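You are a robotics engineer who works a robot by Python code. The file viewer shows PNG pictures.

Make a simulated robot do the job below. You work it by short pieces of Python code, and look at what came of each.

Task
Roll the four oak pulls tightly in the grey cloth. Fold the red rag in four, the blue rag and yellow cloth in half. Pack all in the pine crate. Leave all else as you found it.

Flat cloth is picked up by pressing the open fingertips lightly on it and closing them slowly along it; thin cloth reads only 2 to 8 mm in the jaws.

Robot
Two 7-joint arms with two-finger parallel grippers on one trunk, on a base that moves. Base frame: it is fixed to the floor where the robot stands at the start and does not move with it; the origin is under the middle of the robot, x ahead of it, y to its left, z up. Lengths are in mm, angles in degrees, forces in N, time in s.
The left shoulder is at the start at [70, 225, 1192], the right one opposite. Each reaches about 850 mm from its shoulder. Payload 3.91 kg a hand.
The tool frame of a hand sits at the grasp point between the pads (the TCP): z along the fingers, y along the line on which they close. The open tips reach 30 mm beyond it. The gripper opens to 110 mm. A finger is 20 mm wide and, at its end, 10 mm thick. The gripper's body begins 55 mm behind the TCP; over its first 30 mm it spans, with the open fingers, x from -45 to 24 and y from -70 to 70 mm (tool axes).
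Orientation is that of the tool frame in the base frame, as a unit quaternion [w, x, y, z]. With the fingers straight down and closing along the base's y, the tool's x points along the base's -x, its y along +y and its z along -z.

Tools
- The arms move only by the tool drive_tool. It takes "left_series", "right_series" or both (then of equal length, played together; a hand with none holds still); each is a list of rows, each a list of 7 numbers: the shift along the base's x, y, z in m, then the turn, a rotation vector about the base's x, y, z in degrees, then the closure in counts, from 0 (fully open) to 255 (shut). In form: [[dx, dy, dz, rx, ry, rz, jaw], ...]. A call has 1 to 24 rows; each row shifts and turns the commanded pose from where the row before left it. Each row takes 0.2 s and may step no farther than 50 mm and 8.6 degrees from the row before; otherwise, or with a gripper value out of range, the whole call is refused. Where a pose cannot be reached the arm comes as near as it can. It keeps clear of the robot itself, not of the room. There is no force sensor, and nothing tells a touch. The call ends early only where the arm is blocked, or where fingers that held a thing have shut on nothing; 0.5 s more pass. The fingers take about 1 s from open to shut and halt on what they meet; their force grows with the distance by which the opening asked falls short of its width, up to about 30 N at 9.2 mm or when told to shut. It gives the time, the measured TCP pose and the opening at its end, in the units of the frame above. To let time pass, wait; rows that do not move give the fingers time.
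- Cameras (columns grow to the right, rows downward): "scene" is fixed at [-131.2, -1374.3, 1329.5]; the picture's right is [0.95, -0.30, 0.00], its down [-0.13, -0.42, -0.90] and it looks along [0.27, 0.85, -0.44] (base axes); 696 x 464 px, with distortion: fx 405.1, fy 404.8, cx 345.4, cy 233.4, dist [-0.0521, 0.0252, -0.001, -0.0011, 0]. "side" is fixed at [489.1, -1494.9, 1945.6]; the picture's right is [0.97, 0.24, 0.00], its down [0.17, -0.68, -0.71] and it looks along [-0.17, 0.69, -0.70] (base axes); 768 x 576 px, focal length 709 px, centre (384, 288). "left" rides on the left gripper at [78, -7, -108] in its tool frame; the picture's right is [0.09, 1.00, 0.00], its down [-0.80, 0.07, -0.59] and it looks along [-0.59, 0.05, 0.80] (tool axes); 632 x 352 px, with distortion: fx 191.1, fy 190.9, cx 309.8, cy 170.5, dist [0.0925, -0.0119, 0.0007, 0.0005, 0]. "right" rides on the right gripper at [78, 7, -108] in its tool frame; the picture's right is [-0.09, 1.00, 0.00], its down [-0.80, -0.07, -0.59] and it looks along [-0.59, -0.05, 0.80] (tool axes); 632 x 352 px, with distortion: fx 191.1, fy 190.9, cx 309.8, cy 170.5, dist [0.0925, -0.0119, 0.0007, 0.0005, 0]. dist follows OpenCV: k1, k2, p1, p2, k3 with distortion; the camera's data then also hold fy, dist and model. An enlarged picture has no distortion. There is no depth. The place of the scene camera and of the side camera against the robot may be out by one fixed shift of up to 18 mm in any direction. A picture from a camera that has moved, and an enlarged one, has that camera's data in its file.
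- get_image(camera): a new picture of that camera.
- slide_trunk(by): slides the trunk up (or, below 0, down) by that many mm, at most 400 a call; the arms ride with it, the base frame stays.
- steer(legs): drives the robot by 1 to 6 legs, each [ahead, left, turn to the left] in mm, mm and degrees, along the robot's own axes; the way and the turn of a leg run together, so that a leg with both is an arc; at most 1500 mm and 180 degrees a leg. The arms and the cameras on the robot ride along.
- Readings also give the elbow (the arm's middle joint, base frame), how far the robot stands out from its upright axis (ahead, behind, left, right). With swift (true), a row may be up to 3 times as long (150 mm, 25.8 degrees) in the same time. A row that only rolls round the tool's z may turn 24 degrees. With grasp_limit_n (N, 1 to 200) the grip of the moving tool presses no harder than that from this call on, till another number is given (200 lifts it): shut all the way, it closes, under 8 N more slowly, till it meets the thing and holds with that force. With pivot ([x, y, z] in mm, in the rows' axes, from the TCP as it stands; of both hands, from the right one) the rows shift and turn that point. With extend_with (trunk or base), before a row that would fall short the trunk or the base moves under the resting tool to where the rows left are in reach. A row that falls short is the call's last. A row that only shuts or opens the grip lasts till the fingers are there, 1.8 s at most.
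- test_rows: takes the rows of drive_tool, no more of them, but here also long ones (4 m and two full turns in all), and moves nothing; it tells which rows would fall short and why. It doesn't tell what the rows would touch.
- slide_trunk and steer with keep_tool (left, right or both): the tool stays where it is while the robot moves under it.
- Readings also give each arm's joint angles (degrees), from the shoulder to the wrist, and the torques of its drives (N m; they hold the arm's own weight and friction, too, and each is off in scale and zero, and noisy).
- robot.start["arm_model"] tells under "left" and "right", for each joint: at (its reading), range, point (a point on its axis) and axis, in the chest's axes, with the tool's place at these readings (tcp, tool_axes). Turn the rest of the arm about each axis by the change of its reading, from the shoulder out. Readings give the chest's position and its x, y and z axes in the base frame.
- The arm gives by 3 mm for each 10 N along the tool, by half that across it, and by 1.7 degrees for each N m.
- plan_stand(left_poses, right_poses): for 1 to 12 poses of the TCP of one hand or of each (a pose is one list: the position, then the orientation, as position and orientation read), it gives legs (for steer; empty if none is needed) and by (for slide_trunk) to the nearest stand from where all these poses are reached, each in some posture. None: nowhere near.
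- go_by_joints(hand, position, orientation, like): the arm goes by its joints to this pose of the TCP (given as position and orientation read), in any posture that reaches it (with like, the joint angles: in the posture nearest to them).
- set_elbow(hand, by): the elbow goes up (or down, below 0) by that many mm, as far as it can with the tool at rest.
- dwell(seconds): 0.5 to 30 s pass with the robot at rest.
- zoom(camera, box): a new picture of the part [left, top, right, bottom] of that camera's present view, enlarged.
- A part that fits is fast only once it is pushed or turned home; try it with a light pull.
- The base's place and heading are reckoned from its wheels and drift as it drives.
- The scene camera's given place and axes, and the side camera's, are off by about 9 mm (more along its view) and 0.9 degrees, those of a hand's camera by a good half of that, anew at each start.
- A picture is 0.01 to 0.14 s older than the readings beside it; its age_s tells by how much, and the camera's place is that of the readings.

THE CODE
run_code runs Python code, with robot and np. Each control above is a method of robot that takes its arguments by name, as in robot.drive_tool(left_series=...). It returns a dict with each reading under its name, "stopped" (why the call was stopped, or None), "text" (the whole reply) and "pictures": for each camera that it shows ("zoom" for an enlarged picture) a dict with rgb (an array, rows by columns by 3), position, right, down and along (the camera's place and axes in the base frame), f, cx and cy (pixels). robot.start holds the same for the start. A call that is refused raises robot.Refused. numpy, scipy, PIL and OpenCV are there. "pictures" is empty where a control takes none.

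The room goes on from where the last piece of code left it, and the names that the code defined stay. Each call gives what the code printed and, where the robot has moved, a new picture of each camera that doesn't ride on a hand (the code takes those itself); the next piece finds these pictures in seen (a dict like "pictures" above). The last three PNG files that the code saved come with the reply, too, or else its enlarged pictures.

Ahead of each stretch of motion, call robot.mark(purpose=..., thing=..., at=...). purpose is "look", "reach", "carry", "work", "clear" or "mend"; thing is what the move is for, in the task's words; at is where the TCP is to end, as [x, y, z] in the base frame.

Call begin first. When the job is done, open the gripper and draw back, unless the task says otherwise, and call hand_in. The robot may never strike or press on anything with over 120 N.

Request:
begin()

```text
The code runs in /workdir/runs/start0.
clock: 0.0
left_position: [511.1, -35.2, 1187.6]
left_orientation: [0.0, 0.001, 1.0, 0.001]
left_gripper_width: 110.0
left_joint angles: [143.4, -11.2, -130.1, 63.8, -73.5, 68.1, 155.1]
left_joint torques: [15.84, 7.47, 3.32, -8.26, -0.01, -0.02, 0.04]
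left_elbow: [254.0, 152.0, 1418.0]
right_position: [79.4, -608.9, 1111.8]
right_orientation: [0.0, 0.0, 1.0, 0.001]
right_gripper_width: 110.0
right_joint angles: [143.8, 20.2, 67.2, 108.5, 67.8, 45.1, 121.4]
right_joint torques: [4.9, -6.88, -4.82, -8.18, 0.02, 0.03, -0.02]
right_elbow: [226.0, -346.0, 1419.0]
trunk travel left (down, up): [-687.0, 253.0]
robot x, y, heading: [1.4, -3.5, 0.1]
stands out: [560.0, 260.0, 290.0, 680.0]
chest position: [3.5, -2.9, 1191.6]
chest axes: [[1.0, 0.0, -0.003], [0.0, 1.0, 0.0024], [0.003, -0.0024, 1.0]]
at 0 s; pictures: scene, side
```

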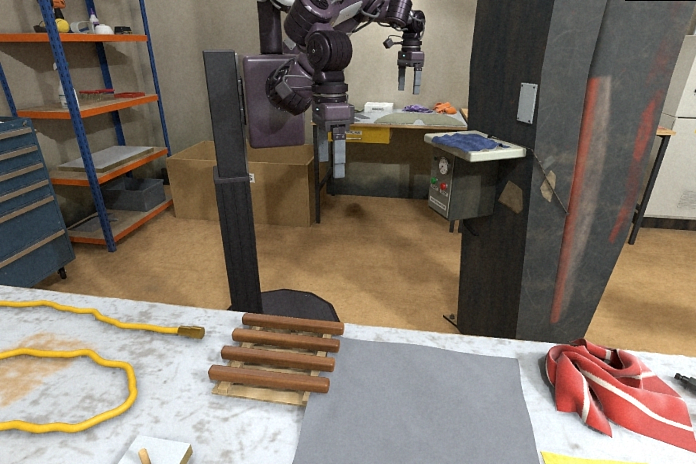

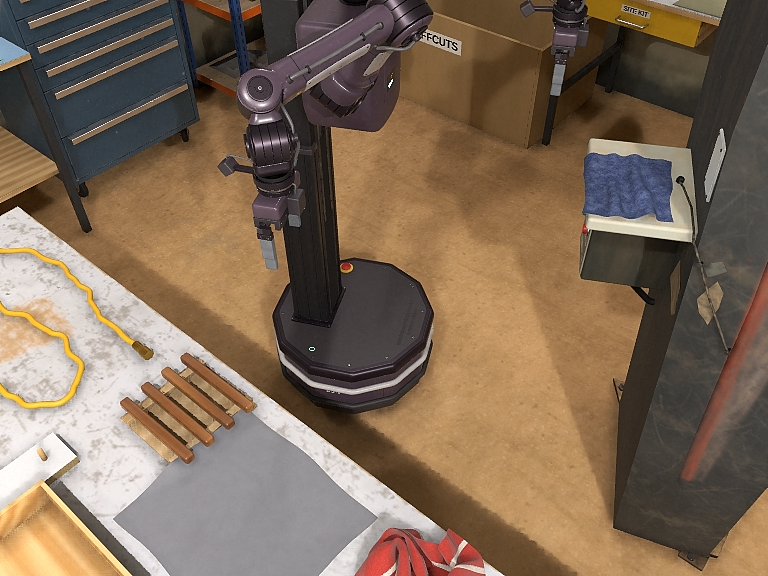

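```python
from PIL import Image
import json, cv2
def save(p, name):
    Image.fromarray(np.asarray(p['rgb']).astype(np.uint8)).save(name)
st=robot.start
print({k:v for k,v in st.items() if k not in ('pictures','text')})
for k,p in st['pictures'].items(): print(k,{a:b for a,b in p.items() if a!='rgb'})
for c in ['left','right']:
    r=robot.get_image(camera=c)
    p=r['pictures'][c]
    print(c,{a:b for a,b in p.items() if a!='rgb'})
    Image.fromarray(p['rgb']).resize((1264,704),Image.LANCZOS).save(c+'.png')
```

```text
{'stopped': None, 'clock': 0.0, 'left_position': [511.1, -35.2, 1187.6], 'left_orientation': [0.0, 0.001, 1.0, 0.001], 'left_gripper_width': 110.0, 'left_joint angles': [143.4, -11.2, -130.1, 63.8, -73.5, 68.1, 155.1], 'left_joint torques': [15.84, 7.47, 3.32, -8.26, -0.01, -0.02, 0.04], 'left_elbow': [254.0, 152.0, 1418.0], 'right_position': [79.4, -608.9, 1111.8], 'right_orientation': [0.0, 0.0, 1.0, 0.001], 'right_gripper_width': 110.0, 'right_joint angles': [143.8, 20.2, 67.2, 108.5, 67.8, 45.1, 121.4], 'right_joint torques': [4.9, -6.88, -4.82, -8.18, 0.02, 0.03, -0.02], 'right_elbow': [226.0, -346.0, 1419.0], 'trunk travel left (down, up)': [-687.0, 253.0], 'robot x, y, heading': [1.4, -3.5, 0.1], 'stands out': [560.0, 260.0, 290.0, 680.0], 'chest position': [3.5, -2.9, 1191.6], 'chest axes': [[1.0, 0.0, -0.003], [0.0, 1.0, 0.0024], [0.003, -0.0024, 1.0]], 'arm_model': {'left': {'at': [143.41, -11.18, -130.06, 63.81, -73.51, 68.08, 155.09], 'range': [[-66.0, 170.0], [-23.0, 147.0], [-147.0, 147.0], [2.0, 144.0], [-84.0, 84.0], [-115.0, 115.0], [-172.0, 172.0]], 'point': [[66.5, 157.9, 0.0], [66.5, 227.9, -0.2], [118.9, 210.6, 70.9], [249.8, 155.3, 226.8], [439.6, -58.0, 217.0], [502.9, -28.8, 189.3], [503.3, -29.0, 134.3]], 'axis': [[0.0, -1.0, 0.0024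], [-0.8047, 0.0014, 0.5937], [-0.5824, 0.1919, -0.7899], [0.69, 0.6305, -0.3556], [-0.333, -0.1597, -0.9293], [-0.4204, 0.9073, -0.0053], [-0.0062, 0.003, 1.0]], 'slides': [False, False, False, False, False, False, False], 'tcp': [504.1, -29.4, -0.7], 'tool_axes': [[-1.0, 0.0009, -0.0062], [0.0009, 1.0, -0.003], [0.0062, -0.003, -1.0]]}, 'right': {'at': [143.84, 20.24, 67.18, 108.46, 67.85, 45.09, 121.41], 'range': [[-66.0, 170.0], [-23.0, 147.0], [-147.0, 147.0], [2.0, 144.0], [-84.0, 84.0], [-115.0, 115.0], [-172.0, 172.0]], 'point': [[66.5, -152.1, 0.8], [66.5, -222.1, 0.9], [116.1, -253.1, 69.3], [221.9, -342.6, 228.4], [43.9, -557.4, 166.4], [71.9, -602.9, 113.8], [72.1, -603.1, 58.8]], 'axis': [[0.0, -1.0, 0.0024], [0.8091, -0.0014, -0.5876], [0.5514, -0.3441, 0.76], [0.667, -0.3654, -0.6493], [0.3643, -0.6003, 0.712], [0.8535, 0.5211, 0.0027], [0.0051, -0.0032, -1.0]], 'slides': [False, False, False, False, False, False, False], 'tcp': [72.8, -603.5, -76.2], 'tool_axes': [[-1.0, 0.0001, -0.0051], [0.0001, 1.0, -0.0032], [0.0051, -0.0032, -1.0]]}}}
scene {'position': array([ -131.2, -1374.3,  1329.5]), 'right': array([ 0.954 , -0.2998,  0.    ]), 'down': array([-0.1333, -0.4241, -0.8957]), 'along': array([ 0.2685,  0.8545, -0.4446]), 'f': 405.1, 'cx': 345.4, 'cy': 233.4, 'fy': 404.8, 'dist': array([-0.0521,  0.0252, -0.001 , -0.0011,  0.    ]), 'model': 'radial', 'age_s': 0.081}
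right {'position': array([ 2.0000e-01, -6.0290e+02,  1.2193e+03]), 'right': array([0.0869, 0.9962, 0.0032]), 'down': array([ 0.8025, -0.0719,  0.5923]), 'along': array([ 0.5903, -0.0488, -0.8057]), 'f': 191.1, 'cx': 309.8, 'cy': 170.5, 'fy': 190.9, 'dist': array([ 0.0925, -0.0119,  0.0007,  0.0005,  0.    ]), 'model': 'radial', 'age_s': 0.039}
left {'position': array([ 432.6,  -42.2, 1295.3]), 'right': array([-0.0887,  0.9961,  0.0037]), 'down': array([0.8018, 0.0691, 0.5936]), 'along': array([ 0.591 ,  0.0557, -0.8047]), 'f': 191.1, 'cx': 309.8, 'cy': 170.5, 'fy': 190.9, 'dist': array([ 0.0925, -0.0119,  0.0007,  0.0005,  0.    ]), 'model': 'radial', 'age_s': 0.026}
side {'position': array([  489.1, -1494.9,  1945.6]), 'right': array([0.9707, 0.2404, 0.    ]), 'down': array([ 0.1694, -0.6838, -0.7097]), 'along': array([-0.1707,  0.6889, -0.7045]), 'f': 709.3, 'cx': 384.0, 'cy': 288.0, 'age_s': 0.099}
left {'position': array([ 432.6,  -42.2, 1295.3]), 'right': array([-0.0887,  0.9961,  0.0037]), 'down': array([0.8018, 0.0691, 0.5936]), 'along': array([ 0.591 ,  0.0557, -0.8047]), 'f': 191.1, 'cx': 309.8, 'cy': 170.5, 'fy': 190.9, 'dist': array([ 0.0925, -0.0119,  0.0007,  0.0005,  0.    ]), 'model': 'radial', 'age_s': 0.026}
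right {'position': array([ 2.0000e-01, -6.0290e+02,  1.2193e+03]), 'right': array([0.0869, 0.9962, 0.0032]), 'down': array([ 0.8025, -0.0719,  0.5923]), 'along': array([ 0.5903, -0.0488, -0.8057]), 'f': 191.1, 'cx': 309.8, 'cy': 170.5, 'fy': 190.9, 'dist': array([ 0.0925, -0.0119,  0.0007,  0.0005,  0.    ]), 'model': 'radial', 'age_s': 0.039}
at 0 s; pictures: left.png, right.png
```

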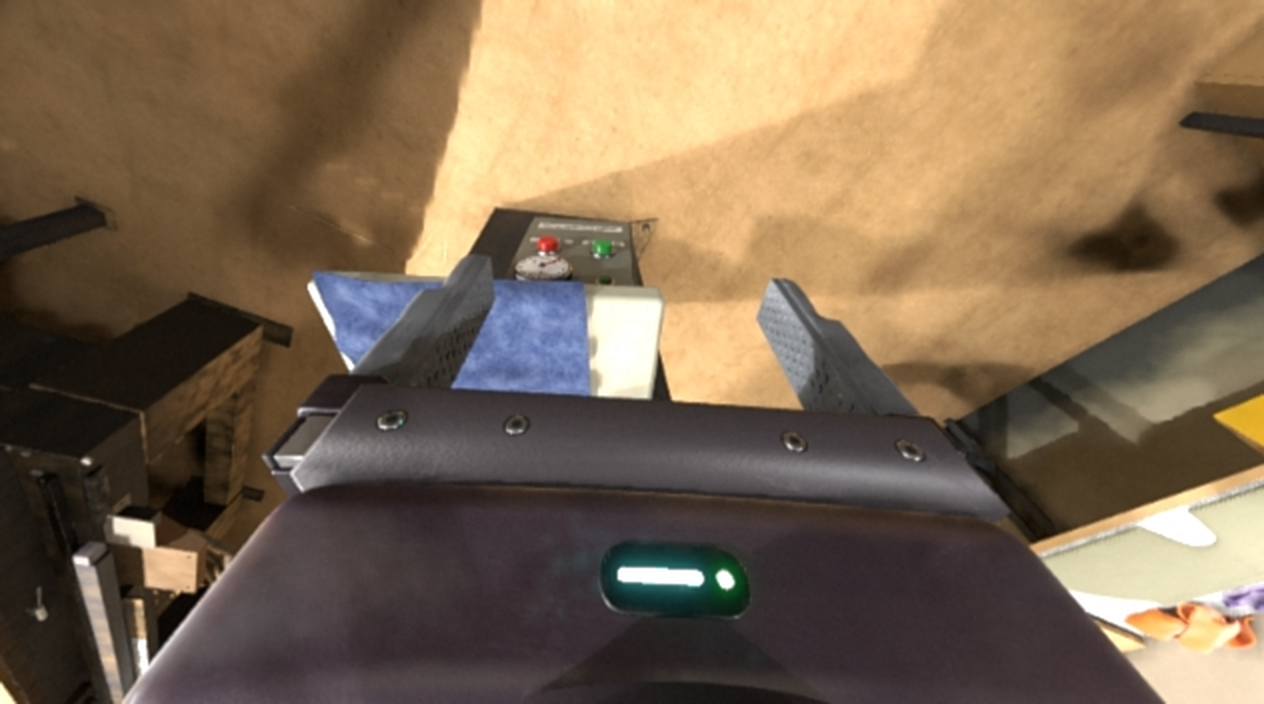

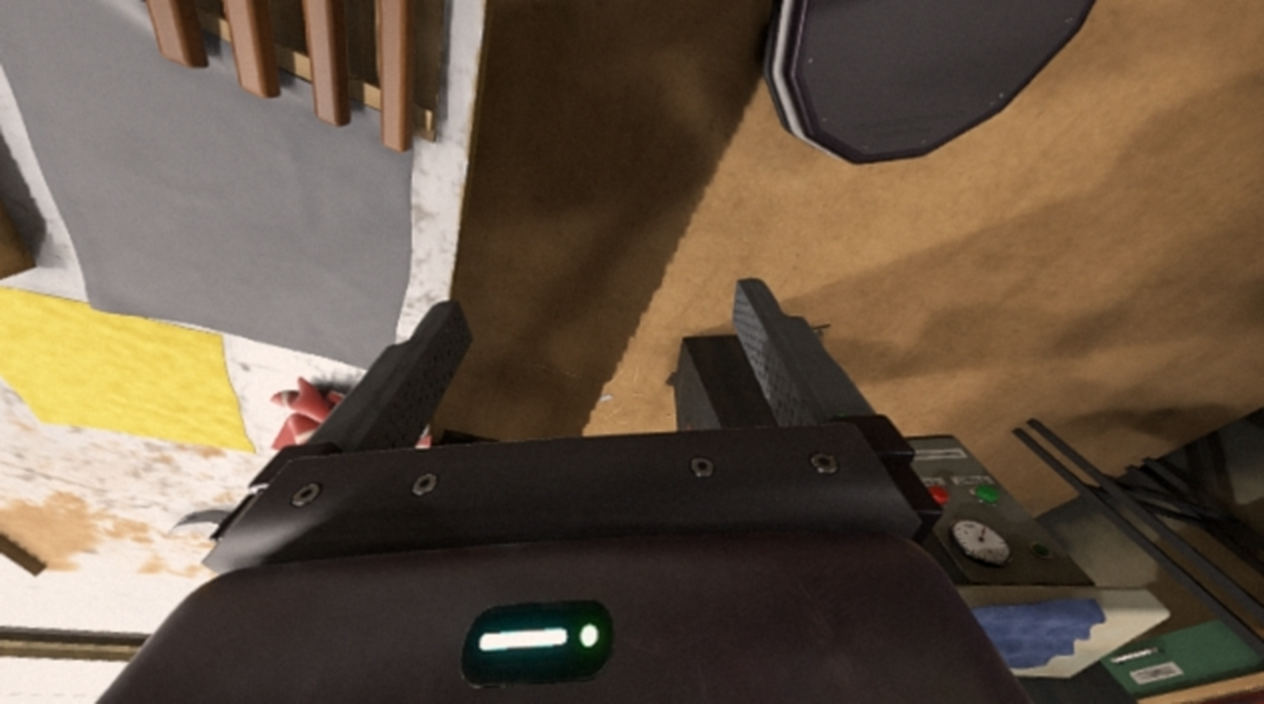

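```python
def zoom(cam, box, name):
    r=robot.zoom(camera=cam, box=box)
    p=r['pictures']['zoom']
    save(p,name)
    return p
z1=zoom('side',[0,330,330,576],'z1.png')
print({a:b for a,b in z1.items() if a!='rgb'}, z1['rgb'].shape)
z2=zoom('scene',[180,280,460,464],'z2.png')
z3=zoom('scene',[440,290,696,464],'z3.png')
```

```text
{'position': array([  489.1, -1494.9,  1945.6]), 'right': array([0.9707, 0.2404, 0.    ]), 'down': array([ 0.1694, -0.6838, -0.7097]), 'along': array([-0.1707,  0.6889, -0.7045]), 'f': 1650.7, 'cx': 893.7, 'cy': -94.3, 'age_s': 0.099} (576, 768, 3)
at 0 s; pictures: z1.png, z2.png, z3.png
```

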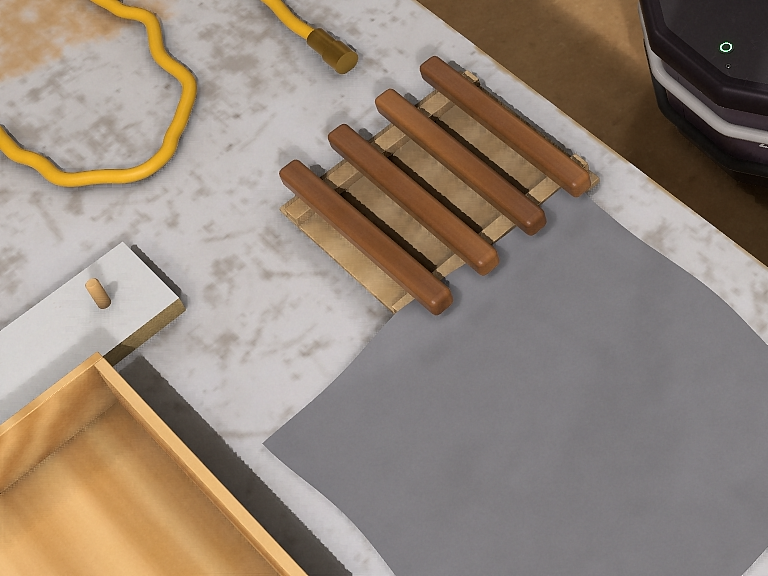

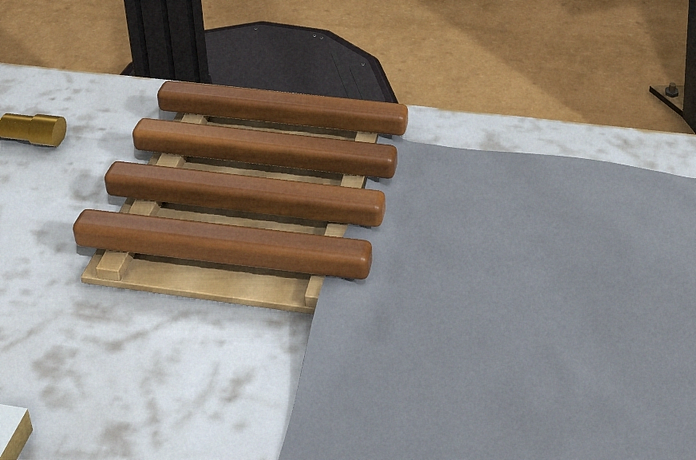

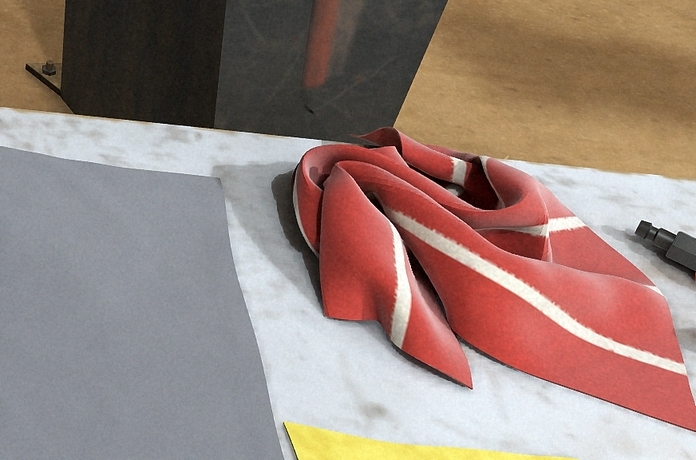

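```python
def Kd(p):
    K=np.array([[p['f'],0,p['cx']],[0,p.get('fy',p['f']),p['cy']],[0,0,1.]])
    d=np.array(p.get('dist',np.zeros(5)),float) if p.get('dist',None) is not None else np.zeros(5)
    return K,d
def Rm(p): return np.array([p['right'],p['down'],p['along']],float)
def ray(p,uv):
    K,d=Kd(p)
    n=cv2.undistortPointsIter(np.array([[uv]],float),K,d,None,None,(3,100,1e-9))[0,0]
    v=Rm(p).T@np.array([n[0],n[1],1.]); return np.array(p['position'],float), v/np.linalg.norm(v)
def onz(p,uv,z):
    o,v=ray(p,uv); return o+v*(z-o[2])/v[2]
def tri(*obs):
    A=np.zeros((3,3));b=np.zeros(3);L=[]
    for p,uv in obs:
        o,v=ray(p,uv);M=np.eye(3)-np.outer(v,v);A+=M;b+=M@o;L.append((o,M))
    x=np.linalg.solve(A,b)
    return x,[float(np.linalg.norm(M@(x-o))) for o,M in L]
def proj(p,X):
    K,d=Kd(p);X=np.atleast_2d(np.array(X,float))
    c=(X-np.array(p['position']))@Rm(p).T
    uv,_=cv2.projectPoints(c,np.zeros(3),np.zeros(3),K,d)
    return uv[:,0,:]
def ortho(p,z,x0,x1,y0,y1,s=1.0,grid=50,name=None):
    # top view: x to the right, y up
    xs=np.arange(x0,x1,1/s); ys=np.arange(y1,y0,-1/s)
    X,Y=np.meshgrid(xs,ys);P=np.stack([X.ravel(),Y.ravel(),np.full(X.size,float(z))],1)
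    K,d=Kd(p);c=(P-np.array(p['position']))@Rm(p).T
    a=c[:,0]/c[:,2];b=c[:,1]/c[:,2];r2=a*a+b*b
    k=1+d[0]*r2+d[1]*r2*r2+d[4]*r2**3
    u=(a*k+2*d[2]*a*b+d[3]*(r2+2*a*a))*K[0,0]+K[0,2]; v=(b*k+d[2]*(r2+2*b*b)+2*d[3]*a*b)*K[1,1]+K[1,2]
    bad=(c[:,2]<=1)|(r2>4.5);u[bad]=-100
    im=cv2.remap(np.ascontiguousarray(p['rgb']),u.reshape(X.shape).astype(np.float32),v.reshape(X.shape).astype(np.float32),cv2.INTER_CUBIC)
    if grid:
        ov=im.copy()
        for gx in np.arange(np.ceil(x0/grid)*grid,x1,grid):
            cv2.line(ov,(int((gx-x0)*s),0),(int((gx-x0)*s),im.shape[0]),(0,255,255),1)
        for gy in np.arange(np.ceil(y0/grid)*grid,y1,grid):
            cv2.line(ov,(0,int((y1-gy)*s)),(im.shape[1],int((y1-gy)*s)),(0,255,255),1)
        im=cv2.addWeighted(ov,0.3,im,0.7,0)
        for gx in np.arange(np.ceil(x0/grid/2)*grid*2,x1,grid*2):
            cv2.putText(im,str(int(gx)),(int((gx-x0)*s)+2,12),0,0.4,(255,0,255),1,cv2.LINE_AA)
        for gy in np.arange(np.ceil(y0/grid/2)*grid*2,y1,grid*2):
            cv2.putText(im,str(int(gy)),(2,int((y1-gy)*s)-2),0,0.4,(255,0,255),1,cv2.LINE_AA)
    if name: Image.fromarray(im).save(name)
    return im
S0=st['pictures']
print('rack corner',tri((z1,(281,209)),(z2,(82,279))))
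print('pull1 L top',tri((z1,(289,167)),(z2,(78,213))))
print('pull4 R top',tri((z1,(582,177)),(z2,(404,106))))
print('pull4 L top',tri((z1,(429,62)),(z2,(162,84))))
print('pull1 R top',tri((z1,(440,295)),(z2,(366,243))))
print('grey corner',tri((S0['side'],(377,517)),(z3,(220,178)),(S0['right'],(397/2,369/2))))
print('grey corner',tri((S0['side'],(377,517)),(z3,(220,178))))
print('yellow corner',tri((z3,(284,422)),(S0['right'],(220/2,333/2))))
print('white block corner',tri((z1,(184,303)),(z2,(28,407))))
print('brass',tri((z1,(345,62)),(z2,(61,130))))
```

```text
rack corner (array([-202.35332162, -839.45404436,  786.87800068]), [2.587725756627107, 2.5877257566270724])
pull1 L top (array([-197.88304508, -817.3953669 ,  822.54047631]), [0.2735518163332545, 0.27355181633299364])
pull4 R top (array([  48.37998639, -776.82281482,  828.94580868]), [4.01523282616245, 4.015232826162342])
pull4 L top (array([-131.30483398, -687.73893065,  824.03536369]), [1.649688726144667, 1.6496887261446835])
pull1 R top (array([ -17.21359657, -907.6986792 ,  831.1212482 ]), [2.7552686984943424, 2.7552686984941626])
grey corner (array([ 332.40906114, -936.60551198,  802.96242926]), [11.097395208563578, 6.847412528724867, 7.003289974832524])
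grey corner (array([ 337.36761344, -931.10544096,  798.19543671]), [7.996347219293976, 7.996347219293716])
yellow corner (array([  242.82106358, -1110.79875072,   807.34671502]), [2.735223704953845, 2.735223704953827])
white block corner (array([-230.99413434, -940.74178602,  795.22200415]), [0.985576207102555, 0.9855762071024082])
brass (array([-215.17848567, -691.22085375,  801.50778376]), [3.4081151138224786, 3.408115113822057])
at 0 s; pictures: none, as the robot has not moved
```

```python
ortho(S0['side'],795,-600,800,-1500,-400,0.8,name='o1.png')
ortho(S0['scene'],795,-600,800,-1500,-400,0.8,name='o2.png')
ortho(S0['right'],795,-400,1200,-1900,-400,0.7,name='o3.png');
```

```text
at 0 s; pictures: o1.png, o2.png, o3.png
```

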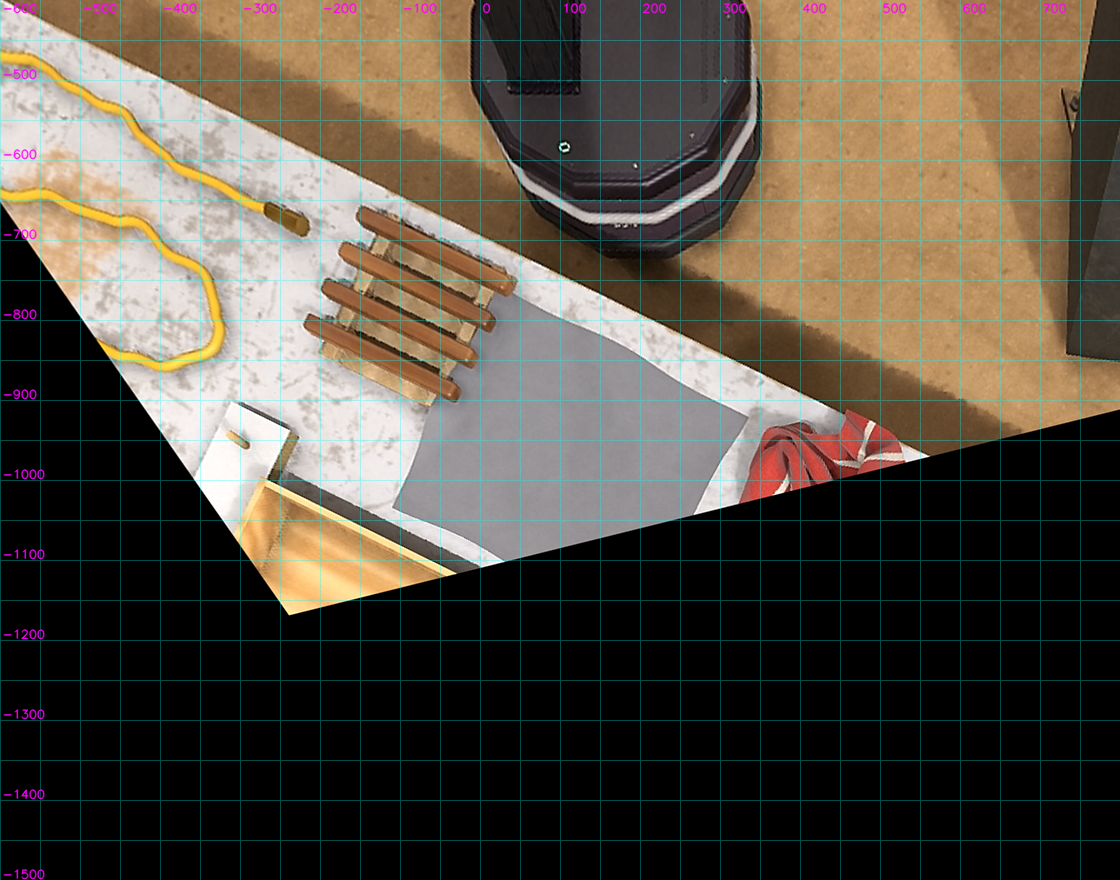

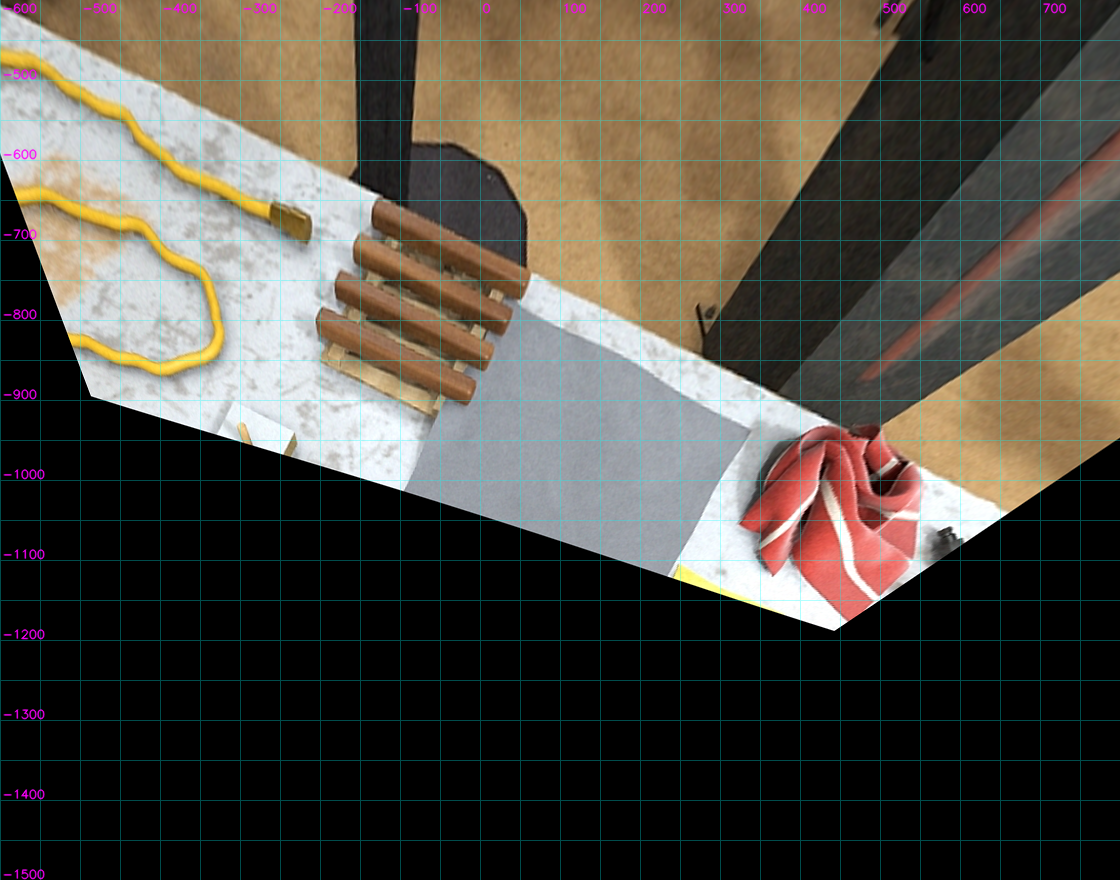

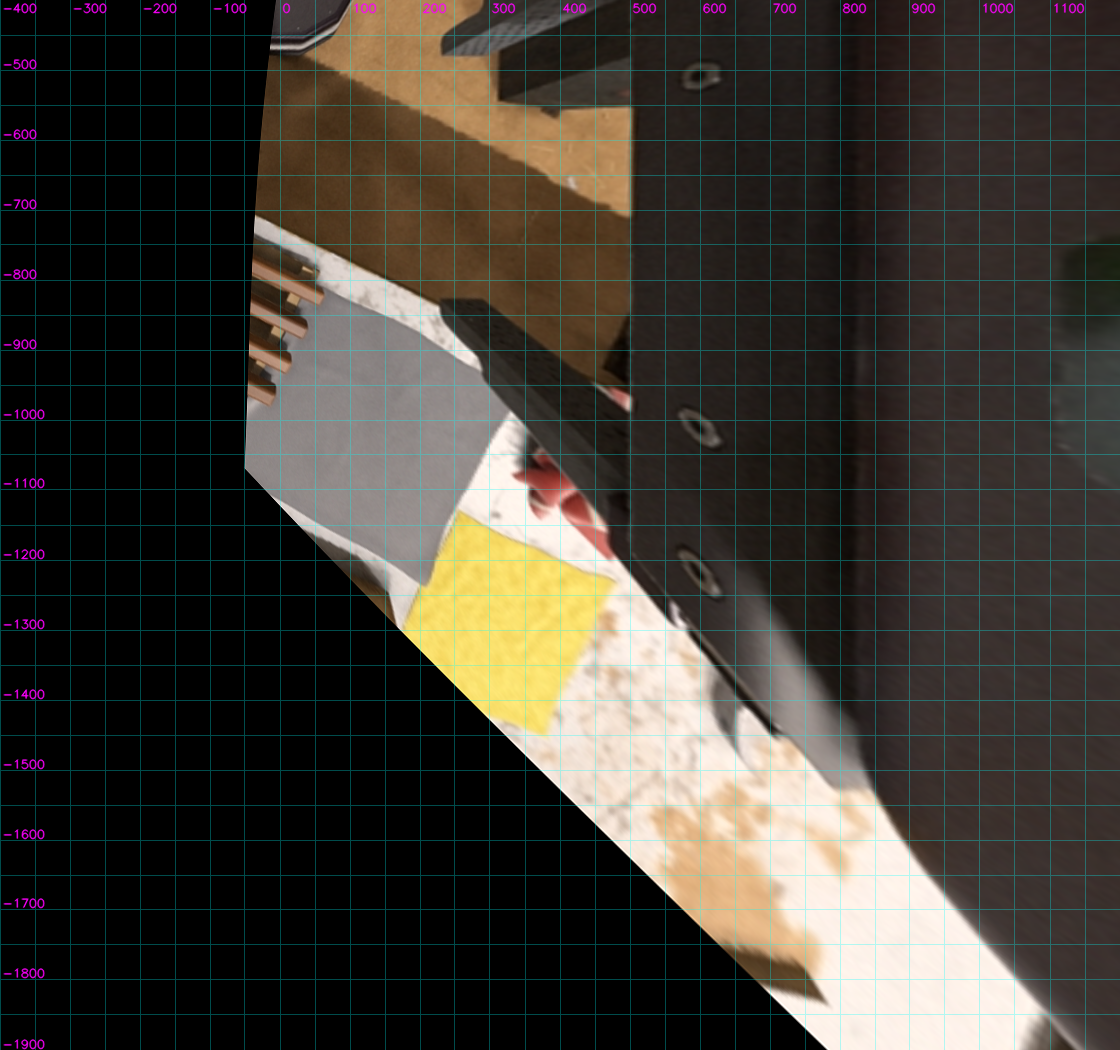

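```python
import time
z4=zoom('side',[540,100,768,300],'z4.png')
z5=zoom('scene',[400,90,560,210],'z5.png')
z6=zoom('scene',[340,80,480,160],'z6.png')
```

```text
at 0 s; pictures: z4.png, z5.png, z6.png
```

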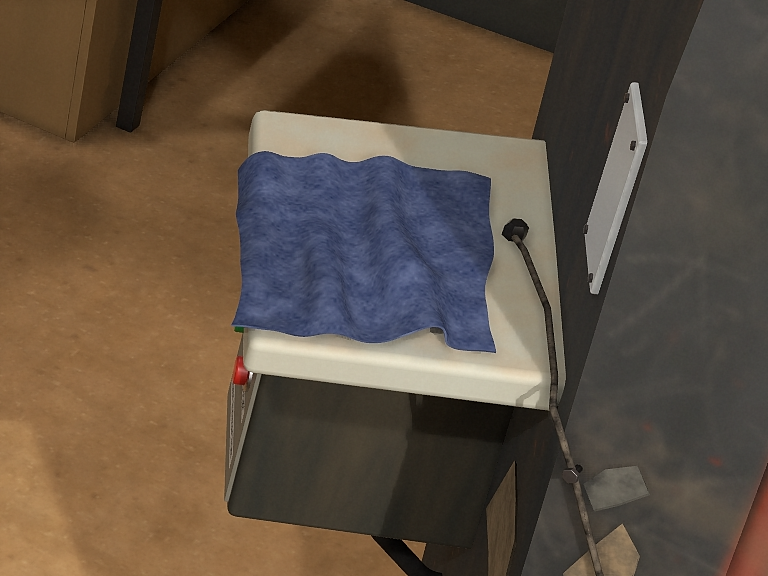

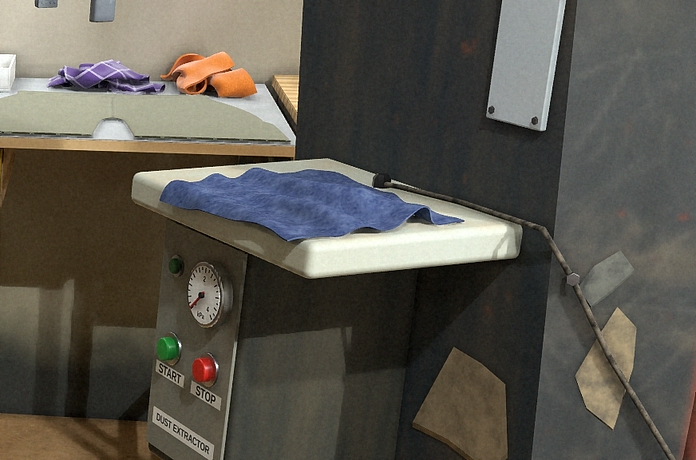

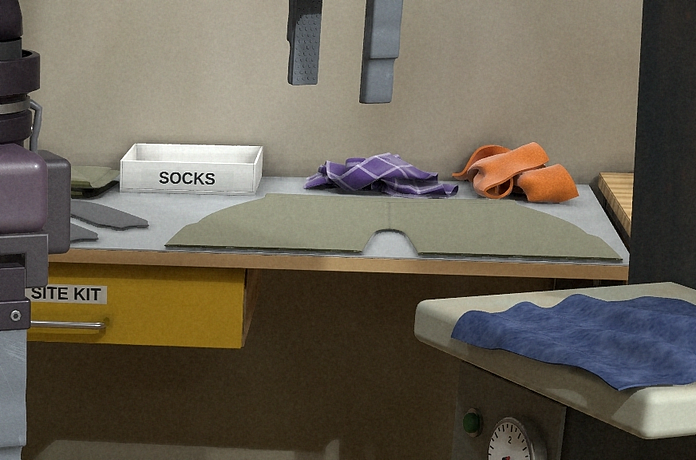

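```python
for n,a,b in [('near-left',(232,325),(288,241)),('near-right',(496,352),(465,220)),('far-left',(248,154),(166,184)),('far-right',(491,178),(340,174)),
              ('shelf NL',(246,361),(307,255)),('shelf NR',(553,388),(521,229)),('shelf FL',(257,111),(133,175)),('shelf FR',(546,141),(327,159)),('grommet',(515,228),(381,180))]:
    print(n,tri((z4,a),(z5,b)))
ortho(S0['side'],1000,300,900,-500,100,1.5,name='o1.png')
ortho(S0['side'],0,-900,1400,-900,1300,0.45,grid=100,name='o2.png')
ortho(S0['scene'],0,-1200,2400,-900,1700,0.33,grid=100,name='o3.png');
```

```text
near-left (array([ 618.51550072, -258.35023834,  993.31157855]), [11.97349267353275, 11.973492673532888])
near-right (array([ 804.69762726, -248.80437956,  995.65954477]), [12.91730343228467, 12.917303432284795])
far-left (array([621.48784656, -34.93876112, 994.3828728 ]), [13.778008845976563, 13.778008845976222])
far-right (array([811.30540847, -38.88631643, 997.51578029]), [20.54347414151926, 20.543474141518875])
shelf NL (array([ 630.17203863, -277.03390255,  981.68475908]), [7.6488347191563255, 7.648834719156252])
shelf NR (array([ 843.80910073, -275.34575524,  991.21461767]), [13.191872432318931, 13.191872432318922])
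shelf FL (array([627.36040962,  44.4485529 , 985.93767539]), [13.882540929618267, 13.88254092961802])
shelf FR (array([859.21835467,  48.7918553 , 988.10977946]), [15.975404305043076, 15.975404305043295])
grommet (array([825.00008826, -94.20063665, 997.69583902]), [14.432341069270164, 14.43234106927022])
at 0 s; pictures: o1.png, o2.png, o3.png
```

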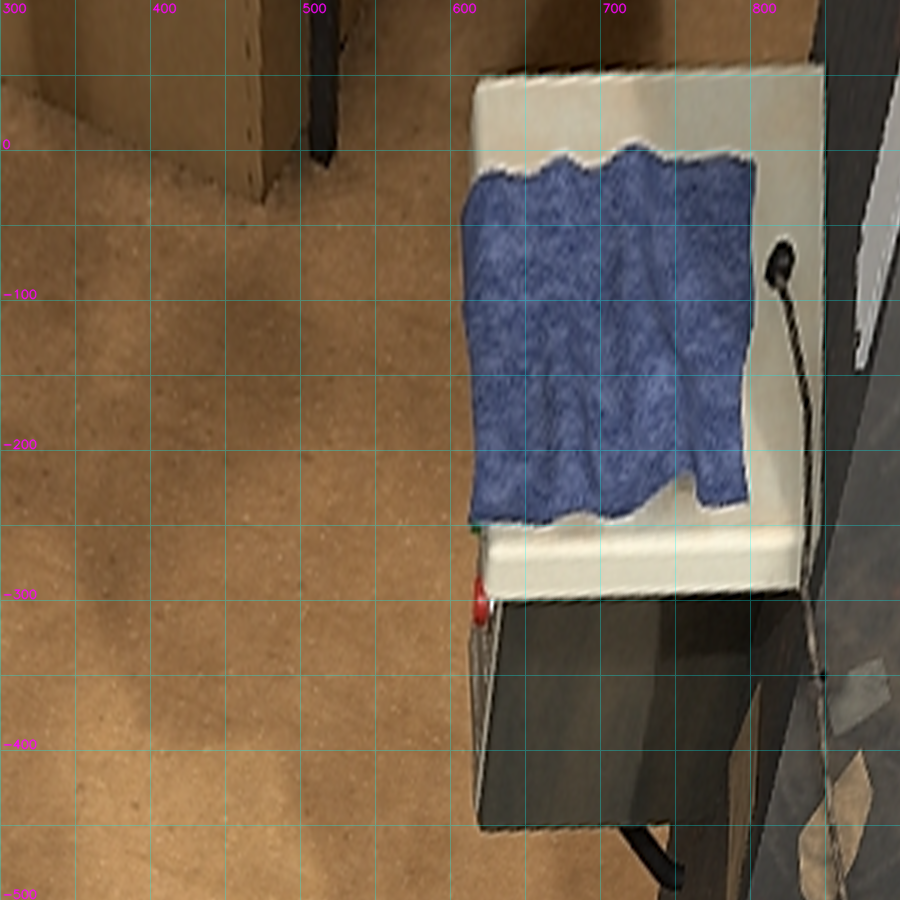

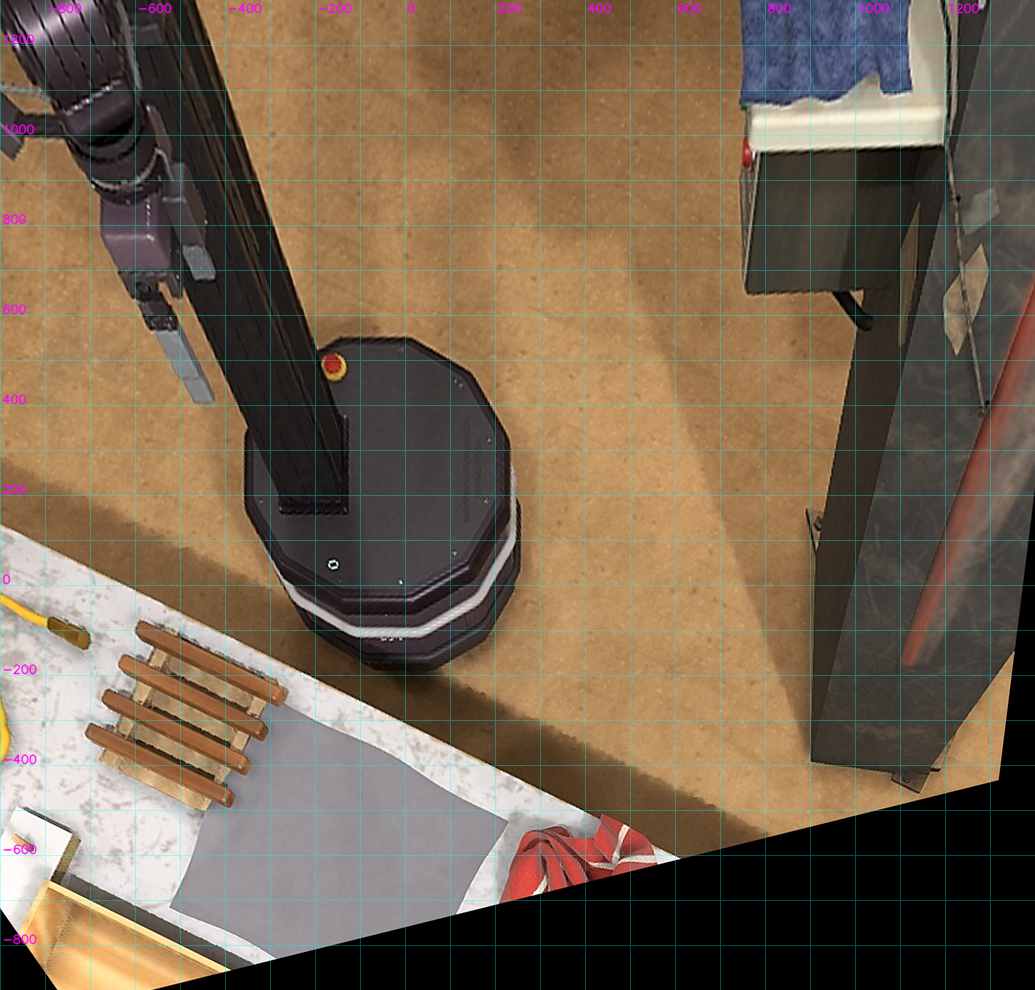

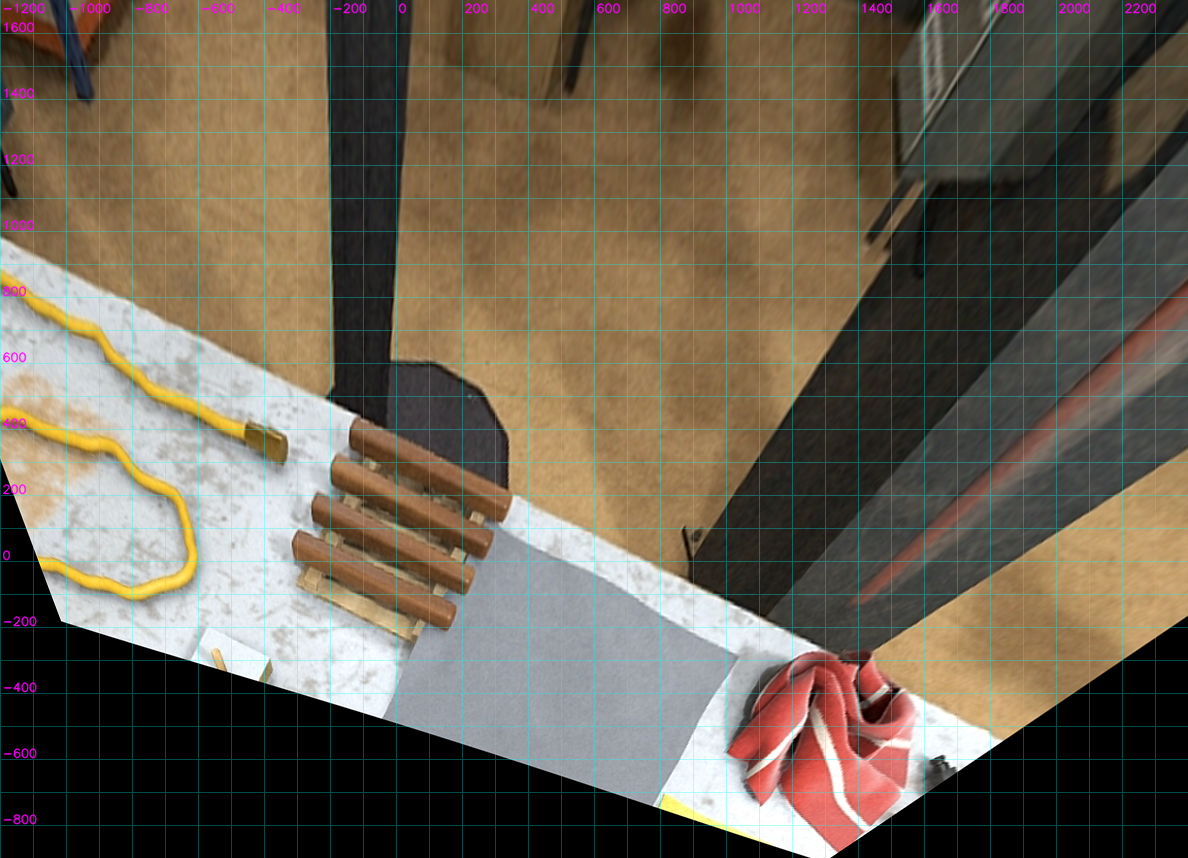

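```python
from scipy.spatial.transform import Rotation as Ro, Slerp
from scipy.optimize import least_squares
HW=-115.5
RW=Ro.from_euler('z',HW,degrees=True).as_matrix()   # W -> base
def w2b(p): return RW@np.array(p,float)
def b2w(p): return RW.T@np.array(p,float)
def q2R(q): return Ro.from_quat([q[1],q[2],q[3],q[0]]).as_matrix()
def R2q(R):
    q=Ro.from_matrix(R).as_quat(); return [float(q[3]),float(q[0]),float(q[1]),float(q[2])]
RD=np.diag([-1.,1,-1])
def Rz(a): return Ro.from_euler('z',a,degrees=True).as_matrix()
def Ry(a): return Ro.from_euler('y',a,degrees=True).as_matrix()
def Rx(a): return Ro.from_euler('x',a,degrees=True).as_matrix()
def ori(yaw=0,fwd=0,side=0):
    # in W. yaw about z; fwd>0: fingers point ahead (+X); side>0: fingers point to the left (+Y)
    return Rx(side)@Ry(-fwd)@Rz(yaw)@RD
AM=st['arm_model']
def fk(hand,q,allp=False):
    m=AM[hand];R=np.eye(3);t=np.zeros(3);pts=[]
    for i in range(7):
        a=np.array(m['axis'][i]);a=a/np.linalg.norm(a);p=np.array(m['point'][i])
        pts.append(R@p+t)
        Ri=Ro.from_rotvec(a*np.radians(q[i]-m['at'][i])).as_matrix()
        t=R@(p-Ri@p)+t;R=R@Ri
    P=R@np.array(m['tcp'])+t;T=R@np.array(m['tool_axes']).T
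    return (P,T,np.array(pts)) if allp else (P,T)
def ik(hand,P,T,q0,wreg=0.02,qref=None):
    rg=np.array(AM[hand]['range']);q0=np.clip(q0,rg[:,0]+1.01,rg[:,1]-1.01)
    qref=q0 if qref is None else np.array(qref)
    def f(q):
        p,t=fk(hand,q)
        return np.r_[p-P,Ro.from_matrix(t@T.T).as_rotvec()*300,wreg*(q-qref)]
    s=least_squares(f,q0,bounds=(rg[:,0]+1,rg[:,1]-1),max_nfev=60)
    r=f(s.x);return s.x,np.linalg.norm(r[:3]),np.degrees(np.linalg.norm(r[3:6])/300)
def camW(p):
    q=dict(p)
    for k in ('position','right','down','along'): q[k]=b2w(p[k])
    return q
for h in ('left','right'):
    P,T,pts=fk(h,st[h+'_joint angles'],True);print(h,np.round(np.linalg.norm(np.diff(np.r_[pts,[P]],axis=0),axis=1)))
    print(fk(h,[0,0,0,0,0,0,0],True))
# where could the robot stand for the cloth and for the crate?
for X in (1000,1100,1200,1300):
    r=robot.plan_stand(left_poses=[list(w2b([X,560,850]))+R2q(RW@ori())],right_poses=[list(w2b([X,380,850]))+R2q(RW@ori())])
    print(X,r['text'] if r else r)
print(b2w(onz(S0['left'],(48,106),0)), b2w(onz(S0['right'],(220,218),0)))
```

```text
left [ 70.  90. 211. 286.  75.  55. 135.]
(array([  68.95034703,  225.9550247 , -850.13811099]), array([[-1.00001494e+00, -6.36470038e-05,  3.06336772e-03],
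       [-5.20879818e-05,  1.00000226e+00, -2.29454967e-03],
       [-3.06054379e-03, -2.30029211e-03, -1.00001640e+00]]), array([[ 6.65000000e+01,  1.57900000e+02,  0.00000000e+00],
       [ 6.64809253e+01,  2.27900138e+02, -1.42306844e-01],
       [ 6.67701163e+01,  2.27663712e+02, -9.01429761e+01],
       [ 8.73648724e+01,  2.27159680e+02, -3.00079424e+02],
       [ 6.82129471e+01,  2.26532364e+02, -5.85122894e+02],
       [ 6.84441325e+01,  2.26329470e+02, -6.60134396e+02],
       [ 6.85737970e+01,  2.26259824e+02, -7.15136017e+02]]))
right [ 70.  90. 211. 286.  75.  55. 135.]
(array([  68.96017078, -223.99351014, -849.07034533]), array([[-1.00000856e+00,  7.79164464e-05,  2.98112504e-03],
       [ 8.76750565e-05,  1.00000270e+00, -2.20096303e-03],
       [-2.98098997e-03, -2.20122191e-03, -1.00001126e+00]]), array([[  66.5       , -152.1       ,    0.8       ],
       [  66.45987725, -222.09970504,    1.02290062],
       [  66.74603874, -222.34640892,  -88.97475073],
       [  87.29745546, -222.80085505, -298.96078063],
       [  68.19855409, -223.47650277, -584.09551276],
       [  68.36079043, -223.6885392 , -659.06843267],
       [  68.54621941, -223.72838031, -714.06883293]]))
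1000 legs: [[0.0, -600.0, 0.0], [0.0, 0.0, -90.0]]
by: 0.0
1100 legs: [[-75.0, -675.0, 0.0], [0.0, 0.0, -90.0]]
by: 0.0
1200 legs: [[-75.0, -675.0, 0.0], [0.0, 0.0, -90.0]]
by: 0.0
1300 legs: None
by: None
[ 999.22426125 1617.76529316    0.        ] [ 822.94394157 1910.46626624    0.        ]
at 0 s; pictures: scene, side
```

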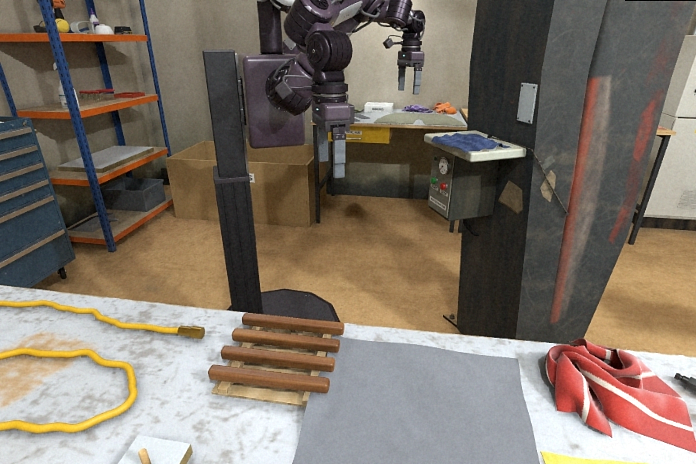

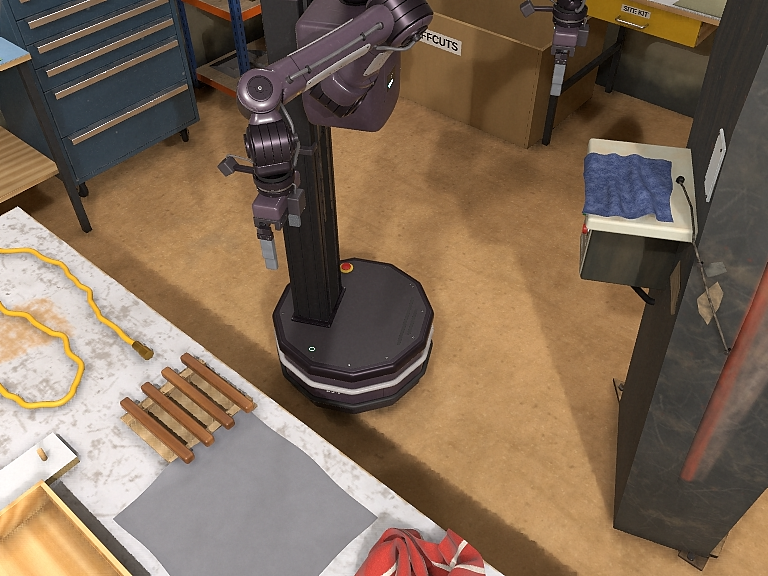

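```python
import itertools
rng=np.random.default_rng(0)
def margin(hand,q):
    rg=np.array(AM[hand]['range']);return float(np.min(np.minimum(q-rg[:,0],rg[:,1]-q)))
t0=time.time()
for dz in (-370,-250):
  for hand,y in (('left',70),):
    for x in (250,350,450,550,620,680):
      out=[]
      for yaw,fwd in ((0,0),(90,0),(-90,0),(90,40),(90,-40),(-90,40),(-90,-40)):
        q,e1,e2=ik(hand,np.array([x,y,dz]),ori(yaw,fwd),np.array([60,40,-70,80,-30,30,60. ]),wreg=0.01)
        out.append('%s'%('ok%3d'%margin(hand,q) if e1<2 and e2<1 else ' --  '))
      print(dz,hand,x,out)
print(time.time()-t0)
```

```text
-370 left 250 [' --  ', 'ok  3', 'ok  2', 'ok  9', 'ok 10', 'ok  7', 'ok  1']
-370 left 350 [' --  ', 'ok  1', 'ok  4', 'ok  2', 'ok  1', 'ok 15', 'ok  1']
-370 left 450 ['ok  1', 'ok  3', 'ok  7', 'ok 27', 'ok  1', 'ok 19', 'ok  1']
-370 left 550 ['ok  3', 'ok  9', 'ok 10', 'ok 36', ' --  ', 'ok 33', ' --  ']
-370 left 620 ['ok  6', 'ok 12', 'ok 16', 'ok 29', ' --  ', 'ok 39', ' --  ']
-370 left 680 [' --  ', 'ok 10', ' --  ', 'ok 24', ' --  ', 'ok 39', ' --  ']
-250 left 250 [' --  ', ' --  ', 'ok  1', ' --  ', 'ok 15', ' --  ', 'ok  1']
-250 left 350 [' --  ', ' --  ', 'ok  1', 'ok  1', 'ok  1', 'ok  1', 'ok  1']
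-250 left 450 ['ok  1', ' --  ', 'ok  1', 'ok 15', 'ok  1', 'ok  1', 'ok  1']
-250 left 550 ['ok  1', ' --  ', 'ok  1', 'ok 26', ' --  ', 'ok 10', ' --  ']
-250 left 620 ['ok  1', 'ok  1', 'ok  5', 'ok 28', ' --  ', 'ok 20', ' --  ']
-250 left 680 [' --  ', 'ok  9', ' --  ', 'ok 22', ' --  ', 'ok 26', ' --  ']
3.5881733894348145
at 0 s; pictures: none, as the robot has not moved
```

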